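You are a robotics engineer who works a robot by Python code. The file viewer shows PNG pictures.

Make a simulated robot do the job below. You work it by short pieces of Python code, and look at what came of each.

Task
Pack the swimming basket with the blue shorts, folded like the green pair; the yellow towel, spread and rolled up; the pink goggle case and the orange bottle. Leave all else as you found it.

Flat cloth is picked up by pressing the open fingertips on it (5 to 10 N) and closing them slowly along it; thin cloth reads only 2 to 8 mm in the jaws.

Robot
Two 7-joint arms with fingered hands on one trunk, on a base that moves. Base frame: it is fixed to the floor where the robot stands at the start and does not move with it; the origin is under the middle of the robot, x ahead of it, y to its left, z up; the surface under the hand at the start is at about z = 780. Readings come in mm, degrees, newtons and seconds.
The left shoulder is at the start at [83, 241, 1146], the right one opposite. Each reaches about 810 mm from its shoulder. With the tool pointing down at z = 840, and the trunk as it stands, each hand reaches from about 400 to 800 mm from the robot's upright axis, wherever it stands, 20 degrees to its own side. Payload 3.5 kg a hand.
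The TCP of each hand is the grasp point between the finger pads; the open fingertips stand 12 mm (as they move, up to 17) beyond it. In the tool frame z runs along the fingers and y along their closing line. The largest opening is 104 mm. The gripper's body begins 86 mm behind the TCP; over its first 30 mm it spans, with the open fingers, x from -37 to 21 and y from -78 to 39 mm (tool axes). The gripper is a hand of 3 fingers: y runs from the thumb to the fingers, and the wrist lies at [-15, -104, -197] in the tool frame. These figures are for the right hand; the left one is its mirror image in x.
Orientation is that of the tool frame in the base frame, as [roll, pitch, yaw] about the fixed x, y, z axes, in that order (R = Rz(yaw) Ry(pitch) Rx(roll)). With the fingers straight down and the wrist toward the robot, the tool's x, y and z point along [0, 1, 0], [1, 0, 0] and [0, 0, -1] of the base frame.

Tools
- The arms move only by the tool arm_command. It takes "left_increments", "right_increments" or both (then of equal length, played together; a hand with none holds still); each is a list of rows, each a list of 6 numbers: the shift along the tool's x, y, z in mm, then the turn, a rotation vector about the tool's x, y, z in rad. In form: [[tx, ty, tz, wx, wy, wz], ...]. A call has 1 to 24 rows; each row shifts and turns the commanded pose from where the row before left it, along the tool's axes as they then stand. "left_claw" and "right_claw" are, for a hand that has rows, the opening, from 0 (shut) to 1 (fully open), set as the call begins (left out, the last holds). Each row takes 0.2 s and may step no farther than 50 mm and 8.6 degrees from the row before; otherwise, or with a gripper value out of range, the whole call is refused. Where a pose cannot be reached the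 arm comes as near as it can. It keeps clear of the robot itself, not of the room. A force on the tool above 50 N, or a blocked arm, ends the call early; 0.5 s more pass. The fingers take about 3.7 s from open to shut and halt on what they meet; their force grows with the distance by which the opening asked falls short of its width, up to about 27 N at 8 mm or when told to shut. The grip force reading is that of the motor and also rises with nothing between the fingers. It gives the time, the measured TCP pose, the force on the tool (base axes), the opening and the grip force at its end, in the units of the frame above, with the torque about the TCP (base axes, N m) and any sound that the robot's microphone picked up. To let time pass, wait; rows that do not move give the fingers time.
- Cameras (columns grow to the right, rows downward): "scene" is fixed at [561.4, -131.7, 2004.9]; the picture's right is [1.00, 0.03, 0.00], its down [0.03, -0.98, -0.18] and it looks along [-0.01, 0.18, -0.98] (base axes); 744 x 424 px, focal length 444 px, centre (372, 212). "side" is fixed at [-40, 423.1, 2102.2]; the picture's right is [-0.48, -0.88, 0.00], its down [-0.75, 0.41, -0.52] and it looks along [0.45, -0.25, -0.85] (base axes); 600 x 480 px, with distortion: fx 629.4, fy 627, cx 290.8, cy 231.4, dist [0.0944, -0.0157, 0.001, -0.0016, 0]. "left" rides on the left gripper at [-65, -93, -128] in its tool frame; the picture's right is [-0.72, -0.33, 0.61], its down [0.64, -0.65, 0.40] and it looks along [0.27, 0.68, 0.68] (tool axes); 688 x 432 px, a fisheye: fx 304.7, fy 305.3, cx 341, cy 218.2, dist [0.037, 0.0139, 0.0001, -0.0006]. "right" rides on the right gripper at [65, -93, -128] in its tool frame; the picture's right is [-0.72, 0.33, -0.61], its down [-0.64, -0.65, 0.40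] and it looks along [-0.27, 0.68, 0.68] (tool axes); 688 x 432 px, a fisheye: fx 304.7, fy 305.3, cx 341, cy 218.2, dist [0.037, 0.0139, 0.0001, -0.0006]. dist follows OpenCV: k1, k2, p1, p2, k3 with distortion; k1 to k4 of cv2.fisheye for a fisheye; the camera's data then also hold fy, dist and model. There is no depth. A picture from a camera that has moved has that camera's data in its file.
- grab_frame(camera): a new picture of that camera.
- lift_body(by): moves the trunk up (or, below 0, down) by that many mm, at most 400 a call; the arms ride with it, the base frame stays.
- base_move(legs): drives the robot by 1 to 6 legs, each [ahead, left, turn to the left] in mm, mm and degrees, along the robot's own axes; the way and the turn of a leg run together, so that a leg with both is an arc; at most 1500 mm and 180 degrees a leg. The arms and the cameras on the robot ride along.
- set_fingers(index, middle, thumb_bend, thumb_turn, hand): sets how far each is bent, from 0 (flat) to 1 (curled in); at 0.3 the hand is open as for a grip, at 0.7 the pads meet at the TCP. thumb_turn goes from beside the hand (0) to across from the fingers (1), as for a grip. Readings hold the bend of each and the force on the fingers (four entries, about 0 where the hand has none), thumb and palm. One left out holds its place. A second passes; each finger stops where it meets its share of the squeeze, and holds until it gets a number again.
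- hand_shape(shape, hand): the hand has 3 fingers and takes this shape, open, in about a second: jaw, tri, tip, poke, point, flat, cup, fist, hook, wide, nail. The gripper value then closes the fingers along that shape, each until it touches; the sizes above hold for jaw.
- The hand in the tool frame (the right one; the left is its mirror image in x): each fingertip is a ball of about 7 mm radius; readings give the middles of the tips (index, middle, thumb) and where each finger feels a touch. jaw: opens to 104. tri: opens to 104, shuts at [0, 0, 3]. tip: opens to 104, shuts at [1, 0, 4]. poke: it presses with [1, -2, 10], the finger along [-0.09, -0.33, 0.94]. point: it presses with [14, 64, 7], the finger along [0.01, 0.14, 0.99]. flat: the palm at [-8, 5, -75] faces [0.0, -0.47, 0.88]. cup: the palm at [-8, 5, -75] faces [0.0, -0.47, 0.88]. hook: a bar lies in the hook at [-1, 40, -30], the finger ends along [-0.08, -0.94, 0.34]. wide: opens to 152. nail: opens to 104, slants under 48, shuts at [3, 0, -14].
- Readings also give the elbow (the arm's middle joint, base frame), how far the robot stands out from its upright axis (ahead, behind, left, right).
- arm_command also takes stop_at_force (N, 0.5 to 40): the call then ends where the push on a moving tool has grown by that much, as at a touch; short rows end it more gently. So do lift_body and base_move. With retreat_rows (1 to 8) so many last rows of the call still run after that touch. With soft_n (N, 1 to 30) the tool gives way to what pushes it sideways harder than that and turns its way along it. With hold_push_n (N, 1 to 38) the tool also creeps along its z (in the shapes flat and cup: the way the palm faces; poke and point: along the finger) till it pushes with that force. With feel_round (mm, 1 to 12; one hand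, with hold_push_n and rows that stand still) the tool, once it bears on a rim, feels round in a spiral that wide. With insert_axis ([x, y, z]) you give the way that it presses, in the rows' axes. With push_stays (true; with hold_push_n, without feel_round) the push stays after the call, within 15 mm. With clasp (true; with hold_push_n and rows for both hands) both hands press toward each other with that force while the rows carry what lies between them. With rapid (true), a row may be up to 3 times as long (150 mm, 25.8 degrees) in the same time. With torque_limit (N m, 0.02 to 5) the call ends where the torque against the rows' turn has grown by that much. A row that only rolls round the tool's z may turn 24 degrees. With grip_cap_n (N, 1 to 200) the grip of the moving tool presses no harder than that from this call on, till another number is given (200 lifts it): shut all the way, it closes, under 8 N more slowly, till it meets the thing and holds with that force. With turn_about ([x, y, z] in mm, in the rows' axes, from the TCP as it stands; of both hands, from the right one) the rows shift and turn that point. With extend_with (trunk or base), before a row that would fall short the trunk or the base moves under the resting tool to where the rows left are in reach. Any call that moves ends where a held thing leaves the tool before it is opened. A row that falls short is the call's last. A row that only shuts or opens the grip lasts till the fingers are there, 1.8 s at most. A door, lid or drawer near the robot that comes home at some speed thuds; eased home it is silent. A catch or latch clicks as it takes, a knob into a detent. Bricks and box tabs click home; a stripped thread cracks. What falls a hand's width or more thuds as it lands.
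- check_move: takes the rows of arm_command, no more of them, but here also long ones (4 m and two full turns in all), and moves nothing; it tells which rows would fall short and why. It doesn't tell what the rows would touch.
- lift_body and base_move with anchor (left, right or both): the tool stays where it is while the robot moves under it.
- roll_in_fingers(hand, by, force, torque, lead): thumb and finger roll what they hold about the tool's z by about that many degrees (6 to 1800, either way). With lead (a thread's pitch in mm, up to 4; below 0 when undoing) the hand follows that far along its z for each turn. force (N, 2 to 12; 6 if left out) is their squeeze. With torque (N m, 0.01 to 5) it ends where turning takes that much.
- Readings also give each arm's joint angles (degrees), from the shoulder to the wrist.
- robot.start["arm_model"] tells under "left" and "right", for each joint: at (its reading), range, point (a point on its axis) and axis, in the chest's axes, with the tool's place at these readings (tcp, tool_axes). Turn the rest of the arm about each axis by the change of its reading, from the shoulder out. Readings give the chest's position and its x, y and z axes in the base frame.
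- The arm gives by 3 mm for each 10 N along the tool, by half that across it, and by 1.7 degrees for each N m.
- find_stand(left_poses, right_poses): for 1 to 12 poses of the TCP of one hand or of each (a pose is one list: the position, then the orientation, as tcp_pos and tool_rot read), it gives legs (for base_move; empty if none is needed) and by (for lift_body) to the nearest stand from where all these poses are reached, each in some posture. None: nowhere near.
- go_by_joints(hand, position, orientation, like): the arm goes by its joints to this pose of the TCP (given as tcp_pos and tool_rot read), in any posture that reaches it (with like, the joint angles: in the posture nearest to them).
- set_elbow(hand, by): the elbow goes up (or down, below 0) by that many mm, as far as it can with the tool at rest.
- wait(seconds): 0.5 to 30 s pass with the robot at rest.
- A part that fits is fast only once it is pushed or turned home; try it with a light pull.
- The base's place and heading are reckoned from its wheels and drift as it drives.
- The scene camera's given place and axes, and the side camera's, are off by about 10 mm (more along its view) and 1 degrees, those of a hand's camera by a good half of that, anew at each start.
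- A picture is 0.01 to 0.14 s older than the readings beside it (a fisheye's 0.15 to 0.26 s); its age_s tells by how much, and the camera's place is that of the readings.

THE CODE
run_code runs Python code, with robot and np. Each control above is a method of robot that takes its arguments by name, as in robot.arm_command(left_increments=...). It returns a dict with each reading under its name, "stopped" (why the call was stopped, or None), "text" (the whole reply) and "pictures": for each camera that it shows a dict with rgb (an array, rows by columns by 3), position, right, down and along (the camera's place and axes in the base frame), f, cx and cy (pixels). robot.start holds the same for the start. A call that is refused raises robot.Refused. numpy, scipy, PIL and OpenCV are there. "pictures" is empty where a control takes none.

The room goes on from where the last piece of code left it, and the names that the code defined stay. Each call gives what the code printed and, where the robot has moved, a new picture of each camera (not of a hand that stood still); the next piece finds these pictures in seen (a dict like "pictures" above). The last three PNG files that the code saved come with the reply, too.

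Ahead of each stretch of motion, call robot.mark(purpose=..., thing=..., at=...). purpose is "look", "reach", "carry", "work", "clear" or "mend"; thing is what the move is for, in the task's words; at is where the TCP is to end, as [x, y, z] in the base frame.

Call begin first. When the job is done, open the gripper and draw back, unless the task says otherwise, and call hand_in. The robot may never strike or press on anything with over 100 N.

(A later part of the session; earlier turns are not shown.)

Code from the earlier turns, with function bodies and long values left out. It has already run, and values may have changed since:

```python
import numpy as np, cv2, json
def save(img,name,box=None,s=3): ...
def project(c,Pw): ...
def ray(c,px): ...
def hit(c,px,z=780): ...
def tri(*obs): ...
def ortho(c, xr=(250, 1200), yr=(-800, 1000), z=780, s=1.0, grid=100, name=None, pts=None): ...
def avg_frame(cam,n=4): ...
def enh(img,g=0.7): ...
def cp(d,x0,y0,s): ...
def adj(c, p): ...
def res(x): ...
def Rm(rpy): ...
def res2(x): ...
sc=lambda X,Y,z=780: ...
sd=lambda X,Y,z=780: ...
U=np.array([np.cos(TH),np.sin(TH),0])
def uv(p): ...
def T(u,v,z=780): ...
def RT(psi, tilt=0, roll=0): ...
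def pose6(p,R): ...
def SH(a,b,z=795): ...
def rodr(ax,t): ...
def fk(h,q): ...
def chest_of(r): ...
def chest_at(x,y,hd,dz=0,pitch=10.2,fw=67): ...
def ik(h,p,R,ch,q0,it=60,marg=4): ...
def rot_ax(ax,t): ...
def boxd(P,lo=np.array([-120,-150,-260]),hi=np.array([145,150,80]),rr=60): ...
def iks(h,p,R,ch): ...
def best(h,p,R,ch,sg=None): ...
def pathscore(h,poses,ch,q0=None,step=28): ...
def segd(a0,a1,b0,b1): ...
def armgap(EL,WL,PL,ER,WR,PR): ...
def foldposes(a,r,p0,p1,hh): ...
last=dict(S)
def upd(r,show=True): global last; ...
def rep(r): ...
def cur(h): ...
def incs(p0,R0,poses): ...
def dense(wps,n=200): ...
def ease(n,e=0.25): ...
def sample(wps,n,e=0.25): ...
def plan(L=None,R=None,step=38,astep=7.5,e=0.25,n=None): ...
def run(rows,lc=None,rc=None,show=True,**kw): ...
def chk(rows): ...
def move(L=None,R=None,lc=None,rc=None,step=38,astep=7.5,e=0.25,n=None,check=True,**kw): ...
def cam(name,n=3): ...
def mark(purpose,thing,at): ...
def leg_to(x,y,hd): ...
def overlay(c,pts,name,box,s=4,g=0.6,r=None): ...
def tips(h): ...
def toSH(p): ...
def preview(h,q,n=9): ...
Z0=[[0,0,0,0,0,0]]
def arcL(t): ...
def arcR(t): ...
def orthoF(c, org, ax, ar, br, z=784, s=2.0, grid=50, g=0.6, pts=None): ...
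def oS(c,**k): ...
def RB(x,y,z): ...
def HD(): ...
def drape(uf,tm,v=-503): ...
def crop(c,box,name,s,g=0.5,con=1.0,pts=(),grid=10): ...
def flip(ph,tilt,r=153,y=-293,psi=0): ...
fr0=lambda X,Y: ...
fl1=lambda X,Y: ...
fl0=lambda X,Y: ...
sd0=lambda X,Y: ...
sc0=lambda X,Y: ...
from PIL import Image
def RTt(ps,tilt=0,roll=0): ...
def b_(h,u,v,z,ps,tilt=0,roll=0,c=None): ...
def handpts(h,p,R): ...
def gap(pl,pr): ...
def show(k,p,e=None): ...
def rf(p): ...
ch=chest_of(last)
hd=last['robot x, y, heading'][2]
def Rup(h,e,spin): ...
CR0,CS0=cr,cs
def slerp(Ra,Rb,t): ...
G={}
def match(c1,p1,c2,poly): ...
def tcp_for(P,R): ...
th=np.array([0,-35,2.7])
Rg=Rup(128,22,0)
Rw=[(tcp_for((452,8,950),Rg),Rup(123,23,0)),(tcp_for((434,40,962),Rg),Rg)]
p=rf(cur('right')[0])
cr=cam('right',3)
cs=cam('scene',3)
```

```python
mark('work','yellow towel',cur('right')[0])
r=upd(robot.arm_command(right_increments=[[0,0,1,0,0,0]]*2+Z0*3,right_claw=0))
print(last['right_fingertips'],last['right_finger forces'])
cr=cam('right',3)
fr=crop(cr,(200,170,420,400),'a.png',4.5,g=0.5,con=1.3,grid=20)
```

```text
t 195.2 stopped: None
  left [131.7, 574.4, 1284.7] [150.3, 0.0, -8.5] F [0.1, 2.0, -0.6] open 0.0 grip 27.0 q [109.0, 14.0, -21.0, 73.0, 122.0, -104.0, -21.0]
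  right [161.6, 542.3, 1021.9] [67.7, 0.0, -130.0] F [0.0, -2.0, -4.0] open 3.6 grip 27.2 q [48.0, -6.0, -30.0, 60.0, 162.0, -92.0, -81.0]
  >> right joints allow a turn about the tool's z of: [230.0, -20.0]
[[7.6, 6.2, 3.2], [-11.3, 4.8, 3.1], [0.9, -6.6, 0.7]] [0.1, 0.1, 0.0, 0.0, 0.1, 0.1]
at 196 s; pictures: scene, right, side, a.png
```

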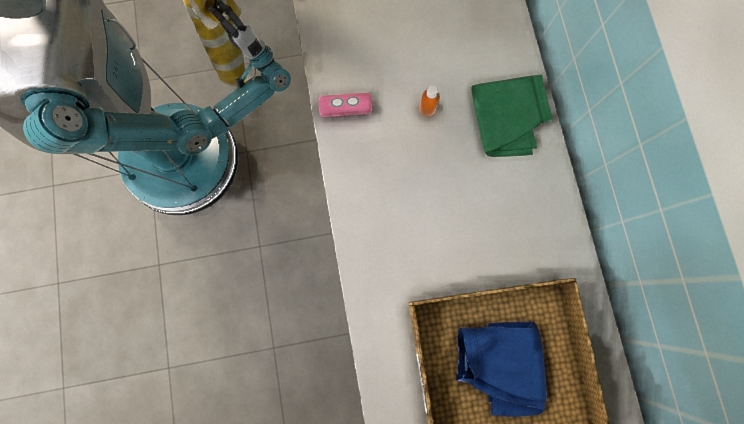

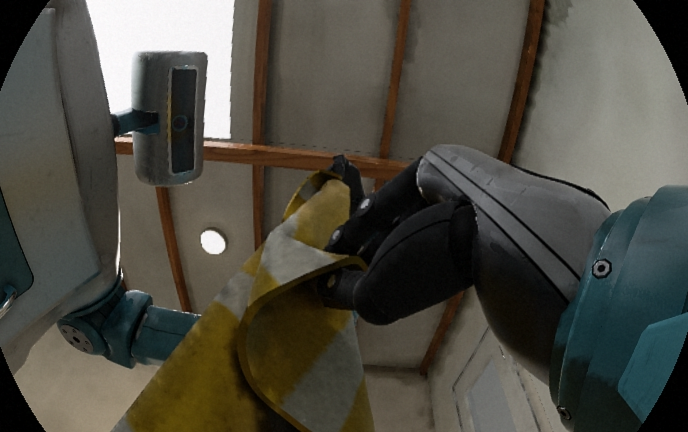

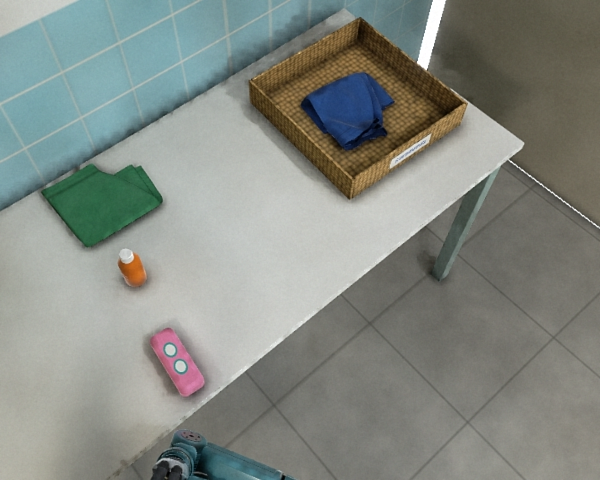

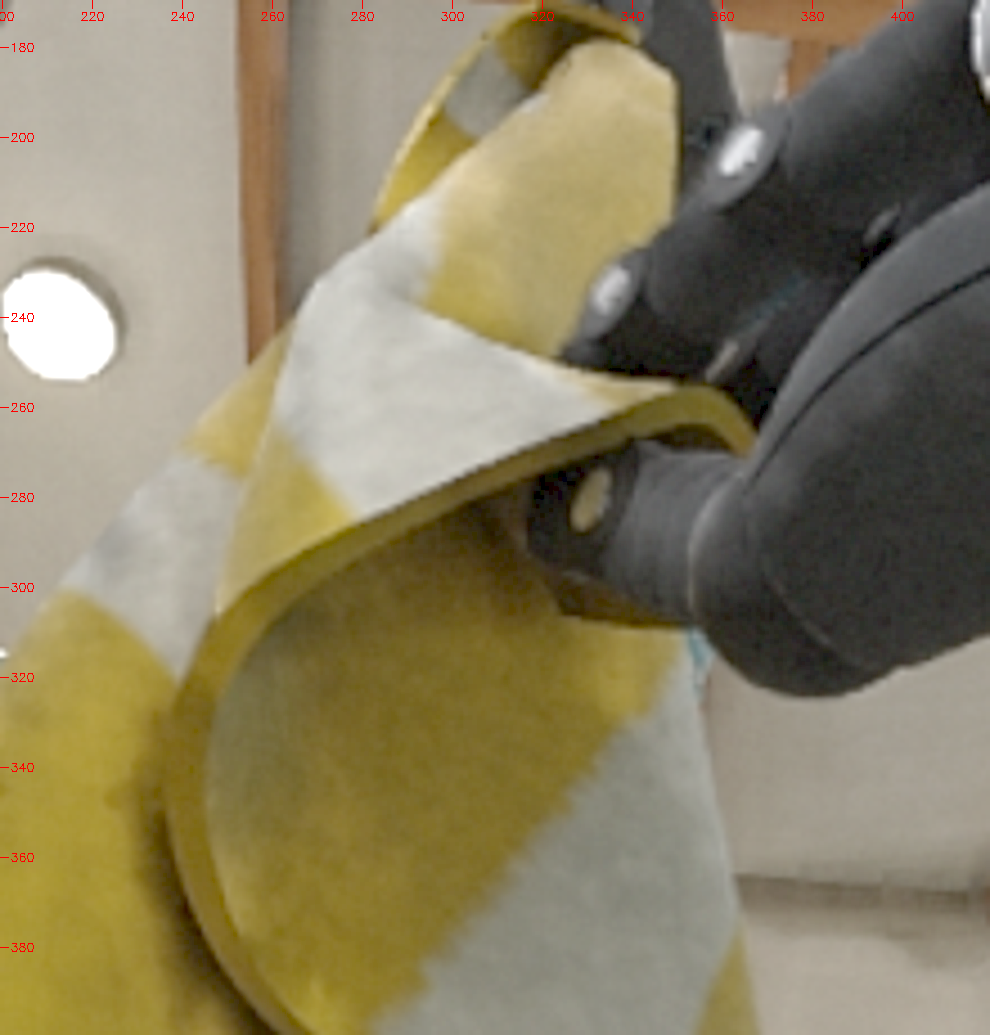

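```python
pl,Rl=cur('left'); pr,Rr=cur('right')
RLg=RT(hd-62,22); RRg=RT(hd+62,22)
m0=(rf(pl)+rf(pr))/2; d0=rf(pl)-rf(pr); m1=np.array([490,0,1030.]); d1=np.array([0,258.,0])
Lw=[];Rw=[]
for t in (0.25,0.5,0.75,1):
    d=d0*(1-t)+d1*t; d=d/np.linalg.norm(d)*(np.linalg.norm(d0)*(1-t)+258*t-14*np.sin(np.pi*t)); m=m0*(1-t)+m1*t
    Lw.append((RB(*(m+d/2)),slerp(Rl,RLg,t))); Rw.append((RB(*(m-d/2)),slerp(Rr,RRg,t)))
ps,rows=plan(Lw,Rw,step=22,astep=5.5); print(len(rows['left']))
print([round(np.linalg.norm(a[0]-b[0])) for a,b in zip(ps['left'],ps['right'])]); print([round(gap(a,b)) for a,b in zip(ps['left'],ps['right'])])
if chk(rows):
    mark('work','yellow towel',Lw[-1][0]); r=run(rows)
    r=upd(robot.wait(seconds=2),False)
cl=cam('left',2); cr=cam('right',2)
Image.fromarray(enh(cl['rgb'],0.6)).resize((1376,864),Image.LANCZOS).save('a.png')
Image.fromarray(enh(cr['rgb'],0.6)).resize((1376,864),Image.LANCZOS).save('b.png')
```

```text
25
[265, 263, 261, 258, 255, 251, 248, 244, 242, 242, 242, 243, 244, 245, 246, 248, 249, 250, 251, 253, 254, 255, 257, 257, 258]
[214, 212, 209, 206, 202, 198, 194, 190, 189, 188, 189, 190, 188, 185, 182, 180, 177, 174, 171, 169, 168, 167, 166, 166, 166]
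every row is in reach
t 199.0 stopped: None
  left [161.1, 633.8, 1156.3] [154.7, 0.6, 18.9] F [0.1, 1.8, 0.9] open 0.0 grip 26.8 q [86.0, 33.0, -19.0, 103.0, 108.0, -93.0, -12.0]
  right [212.1, 445.4, 1009.4] [115.5, -13.6, -165.0] F [-1.1, -0.8, -1.7] open 0.3 grip 27.1 q [44.0, 34.0, -22.0, 103.0, 133.0, -60.0, -52.0]
  >> left joints allow a turn about the tool's z of: [100.0, -220.0] | right joints allow a turn about the tool's z of: [50.0, -140.0]
t 202.1 stopped: None
  left [193.9, 645.8, 1030.3] [157.7, -0.1, 39.8] F [0.3, -0.4, 1.0] open 0.0 grip 27.0 q [64.0, 42.0, -20.0, 121.0, 85.0, -79.0, -4.0]
  right [247.8, 393.7, 1030.3] [157.7, 0.4, 163.9] F [-1.4, 1.8, -0.5] open 0.3 grip 26.5 q [76.0, 54.0, -40.0, 121.0, 92.0, -62.0, -3.0]
  >> left joints allow a turn about the tool's z of: [180.0, -160.0] | right joints allow a turn about the tool's z of: [200.0, -180.0]
at 205 s; pictures: scene, right, left, side, a.png, b.png
```

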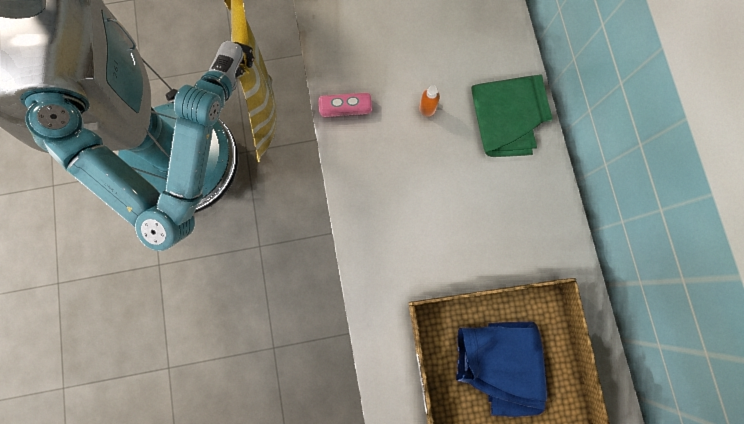

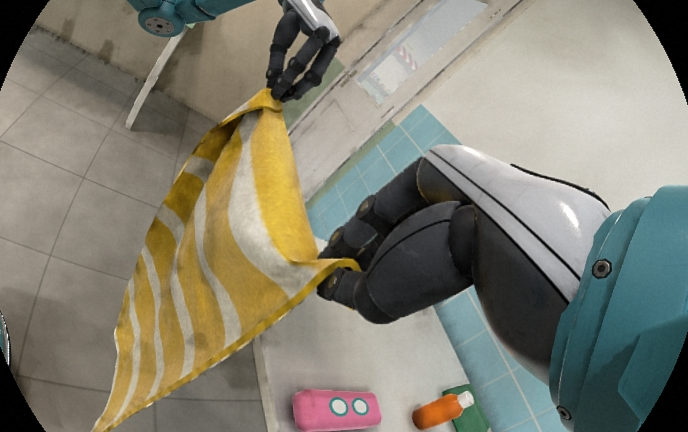

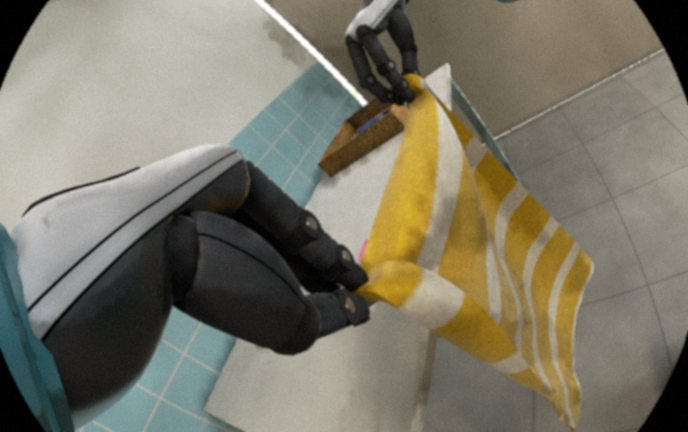

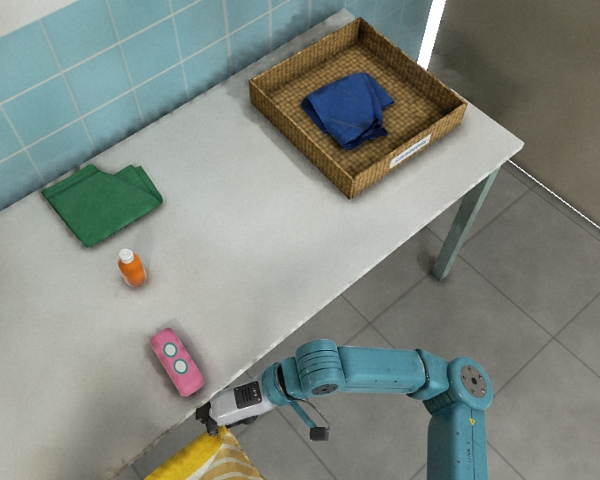

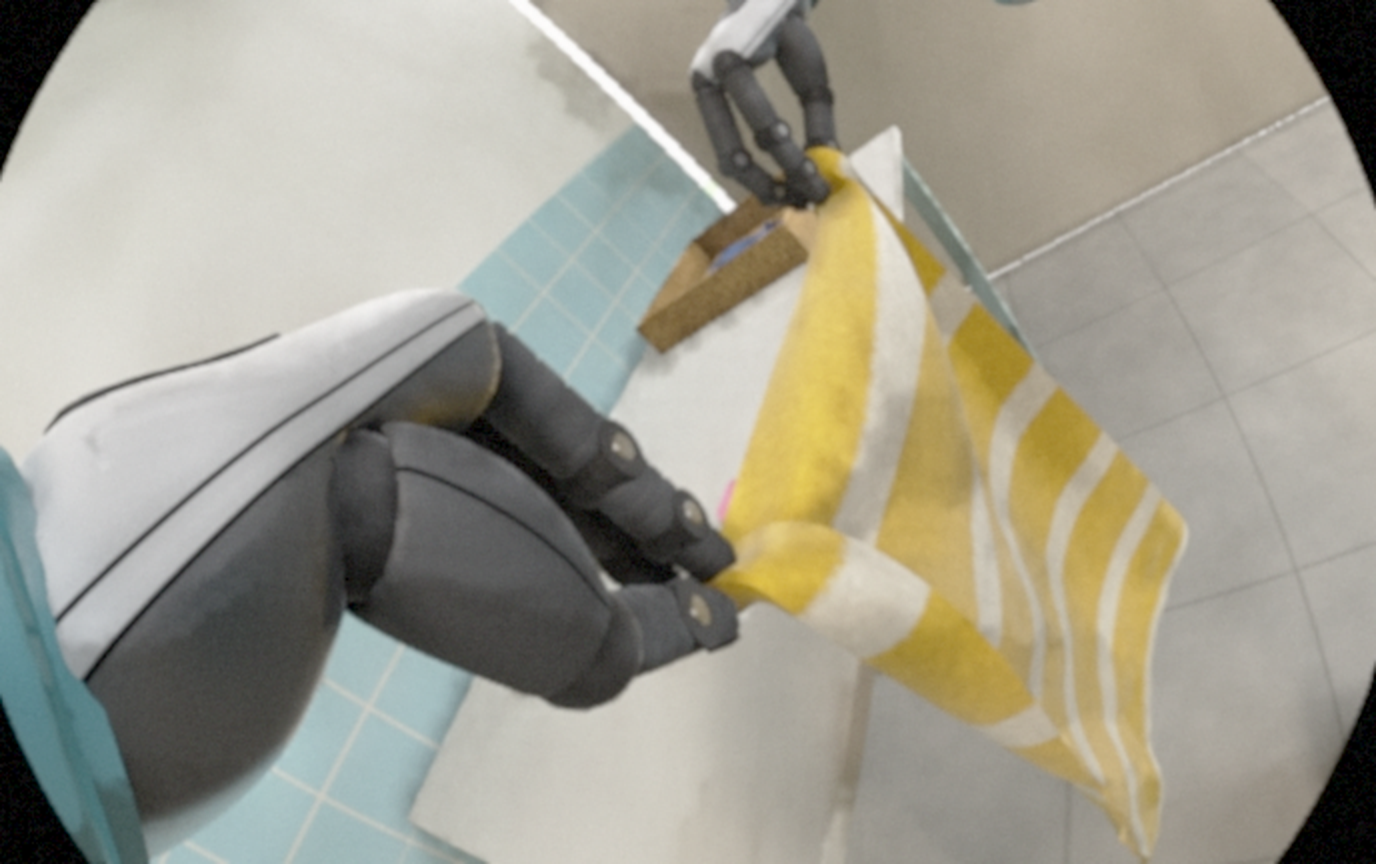

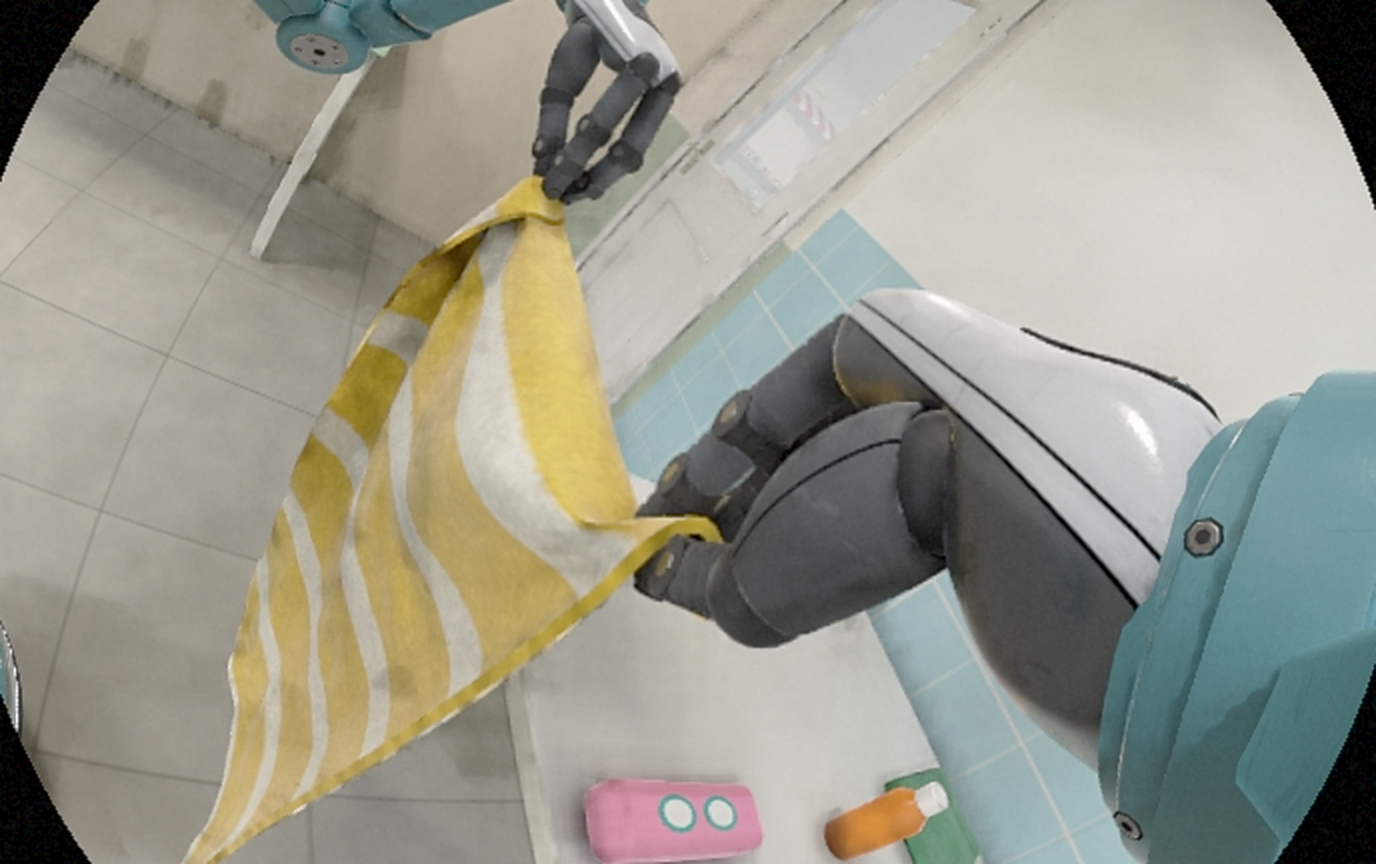

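```python
r=upd(robot.wait(seconds=3),False)
cl=cam('left',4); cr=cam('right',4); cs=cam('scene',4)
fl=crop(cl,(460,220,620,432),'a.png',5,g=0.55,grid=20)
fr=crop(cr,(70,270,230,432),'b.png',6,g=0.55,grid=20)
f1=crop(cs,(210,0,300,180),'c.png',6,g=0.6,grid=10)
```

```text
at 208 s; pictures: scene, side, a.png, b.png, c.png
```

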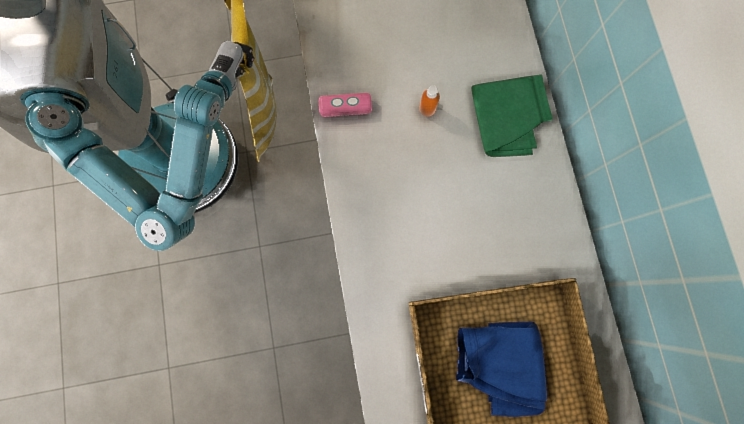

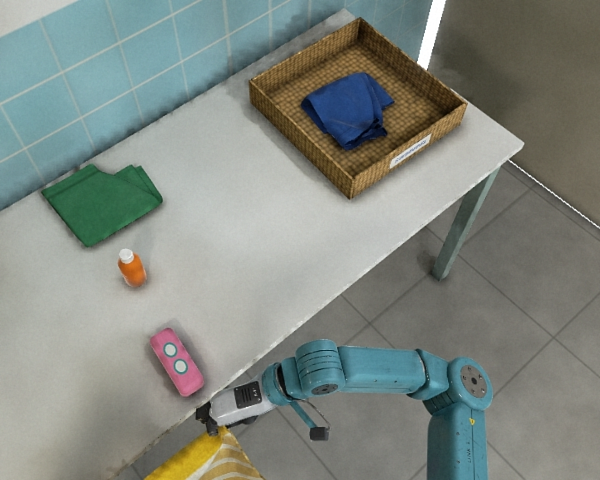

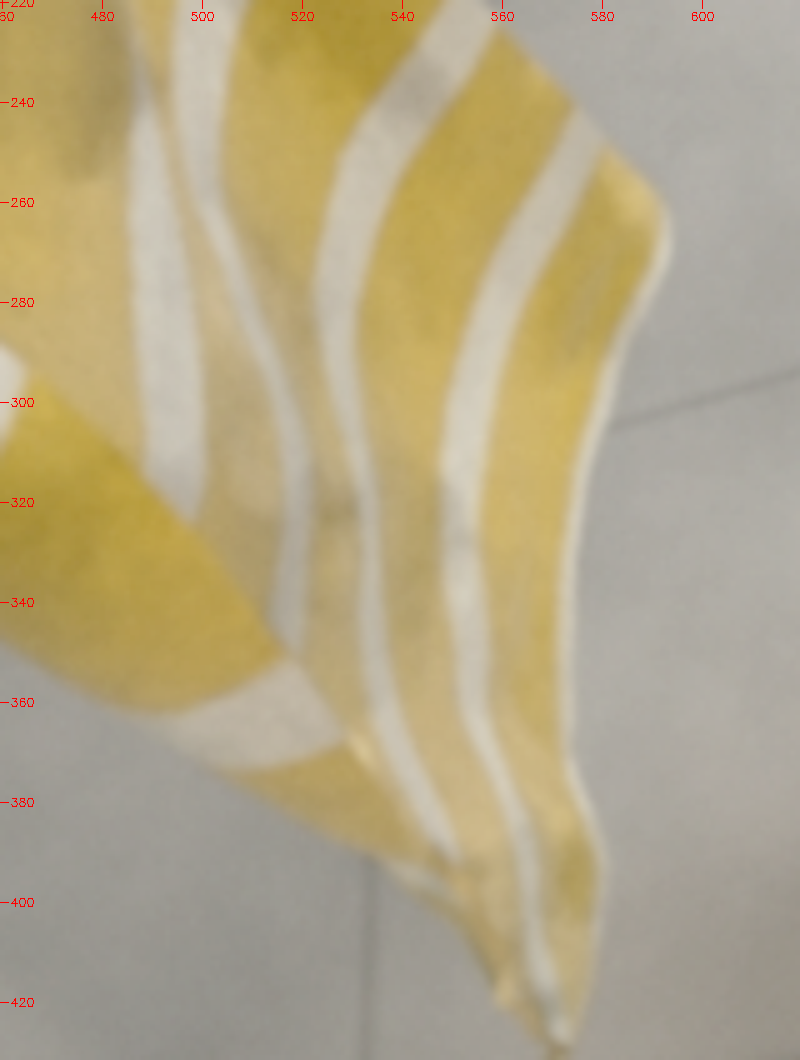

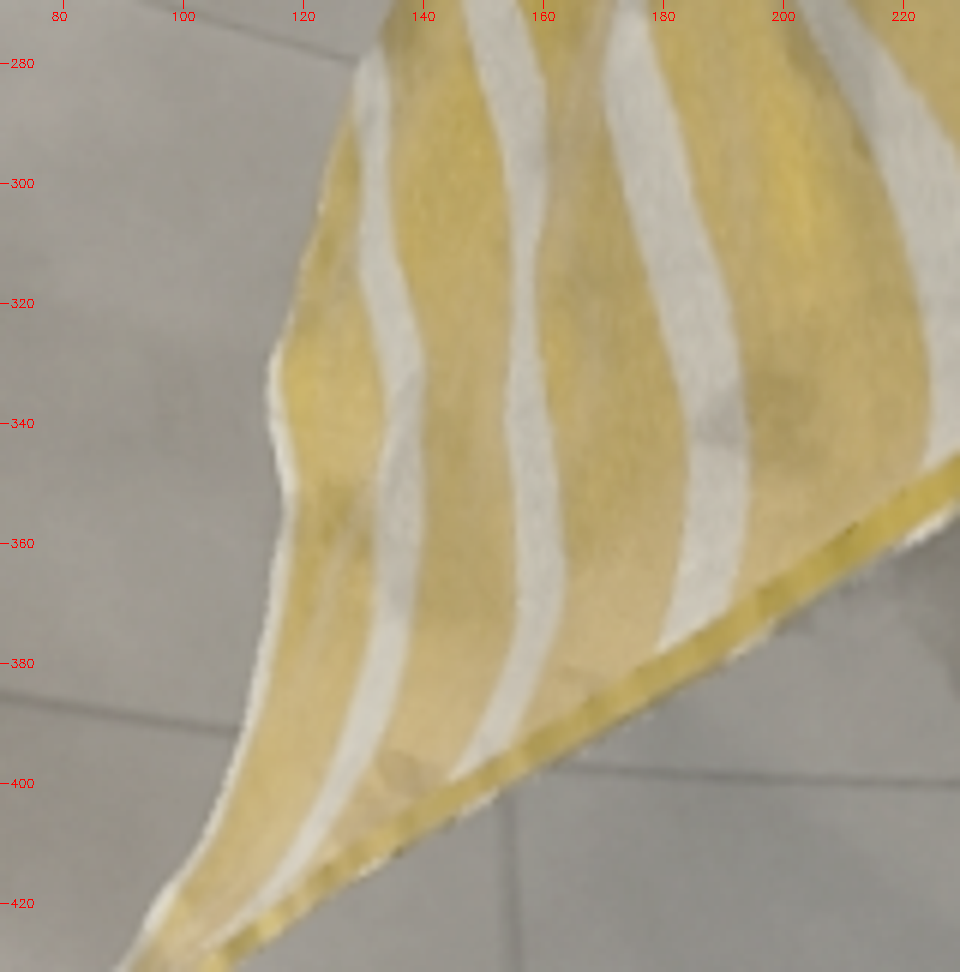

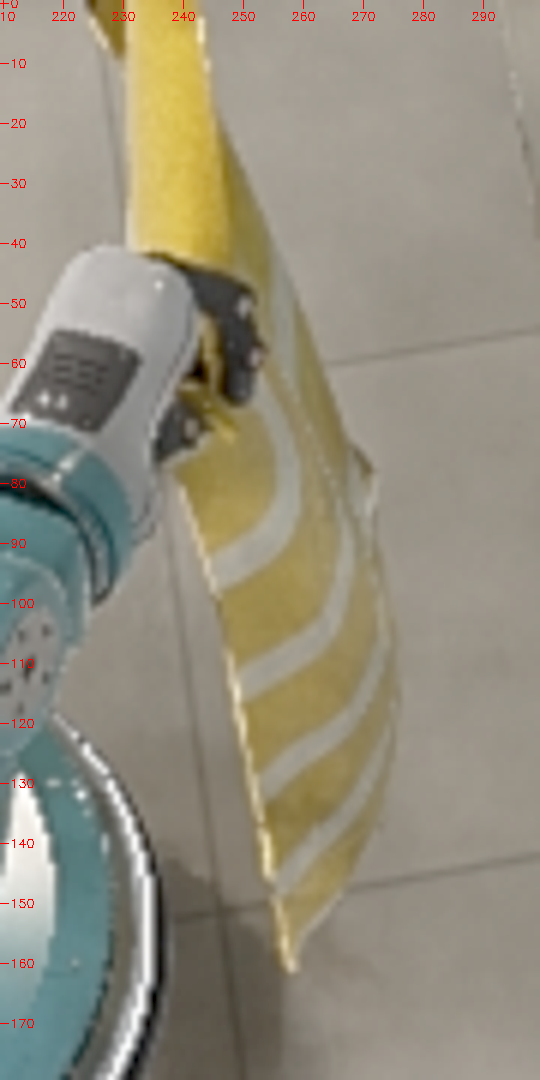

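```python
for k,(a,b) in {'botR':((593,263),(258,161)),'s5R':((577,245),(255.5,147)),'s4R':((553,222),(253,131))}.items():
    p,e=tri((cl,a),(cs,b)); print(k,rf(p),e)
p,e=tri((cl,(571,426)),(cr,(132,280))); print('s5L',rf(p),e)
p,e=tri((cl,(580,393)),(cr,(115,333))); print('bot bump',rf(p),e)
p,e=tri((cs,(271,78)),(cr,(122,305))); print('botL?',rf(p),e)
cs=cam('scene',8); cd=cam('side',8)
ia=orthoF(cs,np.zeros(3),U,(430,1170),(-400,450),z=783,s=1.15)
ib=orthoF(cd,np.zeros(3),U,(430,1170),(-400,450),z=783,s=1.15)
Image.fromarray(ia).save('a.png'); Image.fromarray(ib).save('b.png')
```

```text
botR [ 393. -197.  528.] [1.7, 1.7]
s5R [ 410. -181.  621.] [1.8, 1.8]
s4R [ 430. -166.  717.] [0.6, 0.6]
s5L [465. 119. 587.] [3.3, 3.3]
bot bump [461.  46. 494.] [2.7, 2.7]
botL? [474. 121. 482.] [2.7, 2.7]
at 208 s; pictures: a.png, b.png
```

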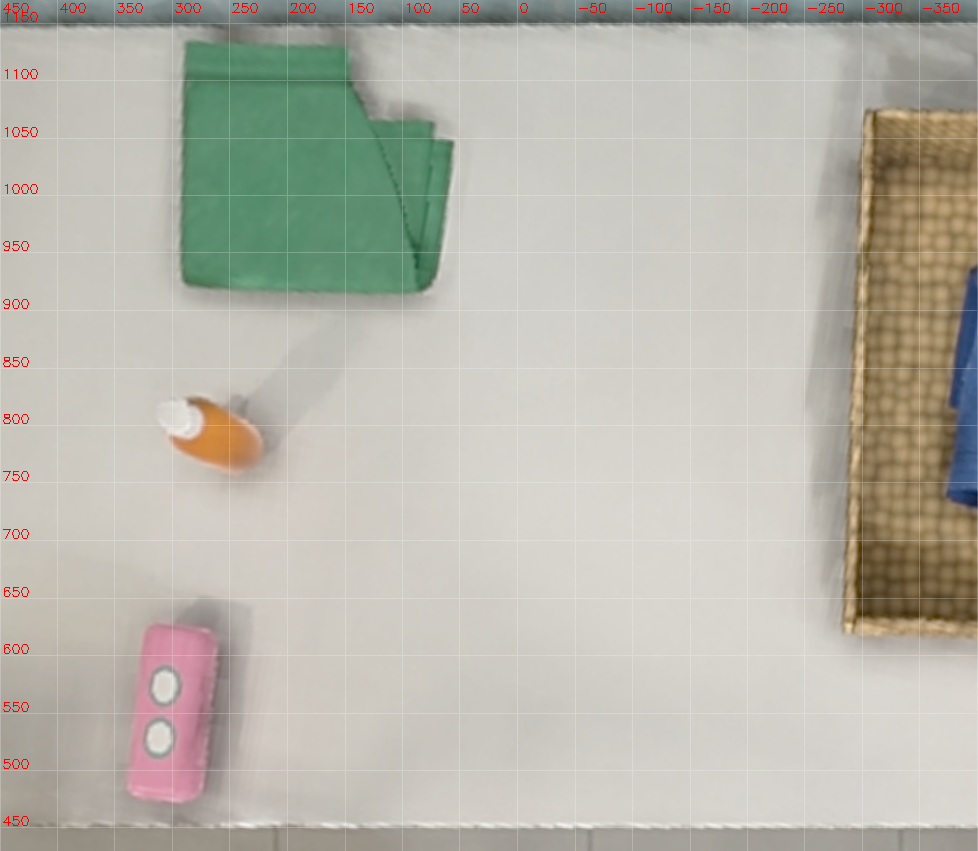

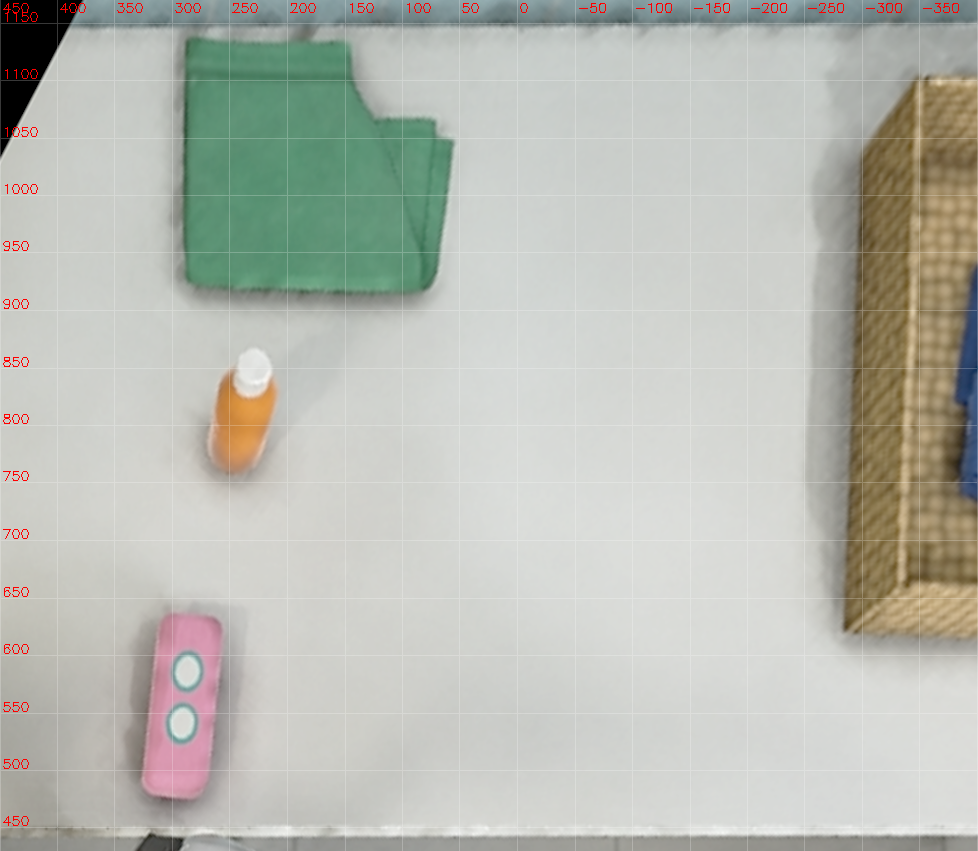

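```python
hd=last['robot x, y, heading'][2]
pts=[RB(a,0,z) for a in (100,150,200,250) for z in (600,700,783,870,950)]
f1=crop(cs,(60,0,260,230),'a.png',4.5,g=0.6,grid=20,pts=pts)
overlay(CR0,pts,'b.png',(0,150,300,432),s=3,g=0.55)
c1=chest_at(*T(245,-118,0)[:2],12.25,dz=-150,pitch=19.2,fw=113); c0=chest_at(*T(270,-118,0)[:2],12.25,dz=-50,pitch=13.2,fw=79); c2=chest_at(*T(255,-118,0)[:2],12.25,dz=-100,pitch=16.2,fw=96)
for c in (c0,c2,c1):
    for a in [(1020,12,815,-100,0,35),(1020,12,815,-95,0,45),(1020,12,815,-80,10,40)]: b_('left',*a,c=c)
    for a in [(1000,-248,815,45,0,-35),(1000,-248,815,60,-12,-40)]: b_('right',*a,c=c)
print(last['stands out'],last['chest position'],rf(last['chest position']))
```

```text
left (1020, 12, 815, -100, 0, 35) margin 0.9 [  83.    1.   -1.   20.   47.  -70. -122.] (array([ 661.,  128., 1016.]), 1016)
left (1020, 12, 815, -95, 0, 45) margin 17.5 [  66.    9.  -18.   51.   60.  -61. -109.] (array([624., 159., 937.]), 937)
left (1020, 12, 815, -80, 10, 40) margin 24.5 [ 69.  21. -46.  59.  76. -40. -80.] (array([619., 211., 949.]), 949)
right (1000, -248, 815, 45, 0, -35) margin 36.4 [ 101.   19. -109.   69.   46.  -42.   22.] (array([ 662., -432., 1074.]), 1074)
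right (1000, -248, 815, 60, -12, -40) margin 32.0 [ 104.   17. -113.   65.   61.  -38.   -6.] (array([ 665., -421., 1088.]), 1088)
left (1020, 12, 815, -100, 0, 35) margin 5.5 [  84.    1.   -1.   34.   45.  -78. -113.] (array([661., 129., 958.]), 958)
left (1020, 12, 815, -95, 0, 45) margin 23.2 [ 83.  24. -57.  57.  90. -48. -96.] (array([639., 224., 947.]), 947)
left (1020, 12, 815, -80, 10, 40) margin 30.8 [ 88.  30. -73.  64.  91. -32. -69.] (array([634., 247., 964.]), 964)
right (1000, -248, 815, 45, 0, -35) margin 41.5 [ 107.   22. -103.   73.   50.  -48.   16.] (array([ 661., -444., 1041.]), 1041)
right (1000, -248, 815, 60, -12, -40) margin 36.5 [ 110.   19. -107.   69.   64.  -45.  -11.] (array([ 664., -433., 1055.]), 1055)
left (1020, 12, 815, -100, 0, 35) margin 10.4 [  91.   11.  -29.   42.   71.  -76. -100.] (array([668., 167., 923.]), 923)
left (1020, 12, 815, -95, 0, 45) margin 29.1 [103.  31. -85.  63. 111. -39. -91.] (array([650., 251., 968.]), 968)
left (1020, 12, 815, -80, 10, 40) margin 37.3 [108.  33. -96.  70. 106. -24. -64.] (array([645., 263., 985.]), 985)
right (1000, -248, 815, 45, 0, -35) margin 46.4 [112.  24. -96.  77.  53. -54.  11.] (array([ 664., -454., 1004.]), 1004)
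right (1000, -248, 815, 60, -12, -40) margin 41.0 [ 116.   22. -101.   73.   66.  -52.  -14.] (array([ 666., -444., 1021.]), 1021)
[530.0, 240.0, 510.0, 550.0] [-181.2, 432.9, 1101.0] [  79.   -2. 1101.]
at 208 s; pictures: a.png, b.png
```

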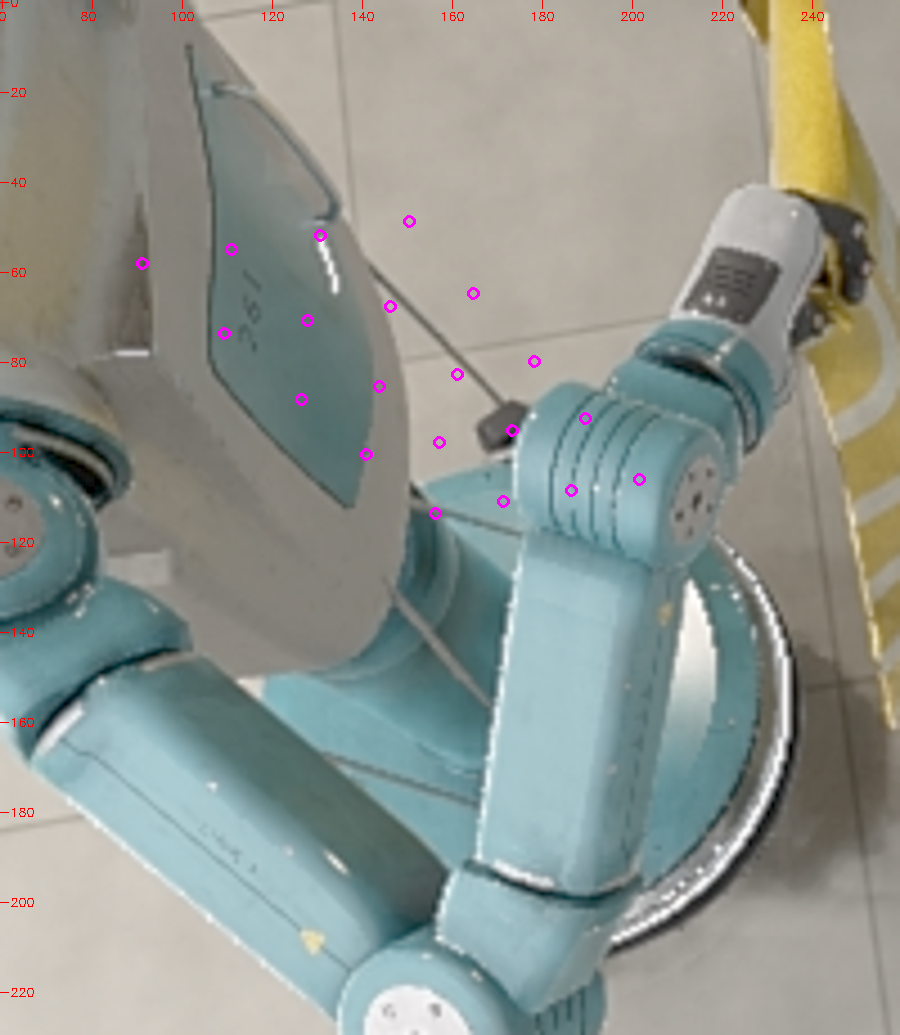

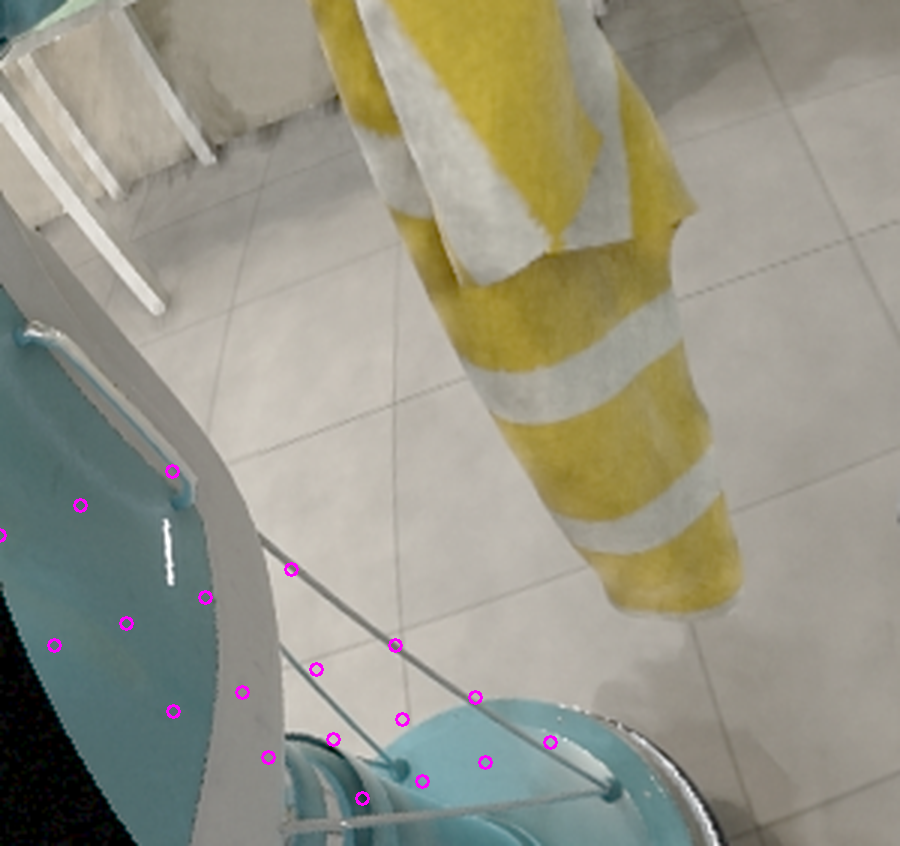

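```python
g=T(-165,-80,0); lg=leg_to(g[0],g[1],10.25); print(lg)
mark('carry','yellow towel',T(325,32,1030))
r=upd(robot.base_move(legs=[lg]))
r=upd(robot.wait(seconds=2),False)
print(last['robot x, y, heading'],uv(np.r_[last['robot x, y, heading'][:2],0]))
cs=cam('scene',3); cd=cam('side',3); cl=cam('left',3); cr=cam('right',3)
pts=tips('left')+tips('right')
x,y=project(cs,(cur('left')[0]+cur('right')[0])/2); crop(cs,(int(x)-70,int(y)-90,int(x)+70,int(y)+90),'a.png',5,g=0.6,pts=pts,grid=20)
x,y=project(cd,(cur('left')[0]+cur('right')[0])/2); crop(cd,(int(x)-110,int(y)-90,int(x)+110,min(480,int(y)+90)),'b.png',5,g=0.6,pts=pts,grid=20)
```

```text
[9.828625592149017, -543.6203031110213, -1.75]
t 211.3 stopped: None
  left [312.4, 98.1, 1030.1] [157.7, -0.1, 38.1] F [-0.2, -0.4, 0.1] open 0.0 grip 27.1 q [64.0, 42.0, -20.0, 121.0, 85.0, -79.0, -4.0]
  right [358.3, -155.9, 1029.7] [157.9, 0.4, 162.1] F [-1.8, 1.9, -0.1] open 0.2 grip 27.2 q [76.0, 54.0, -40.0, 121.0, 92.0, -62.0, -3.0]
[-150.2, -119.7, 10.2] [-172.2  -85.1    0. ]
at 214 s; pictures: scene, right, left, side, a.png, b.png
```

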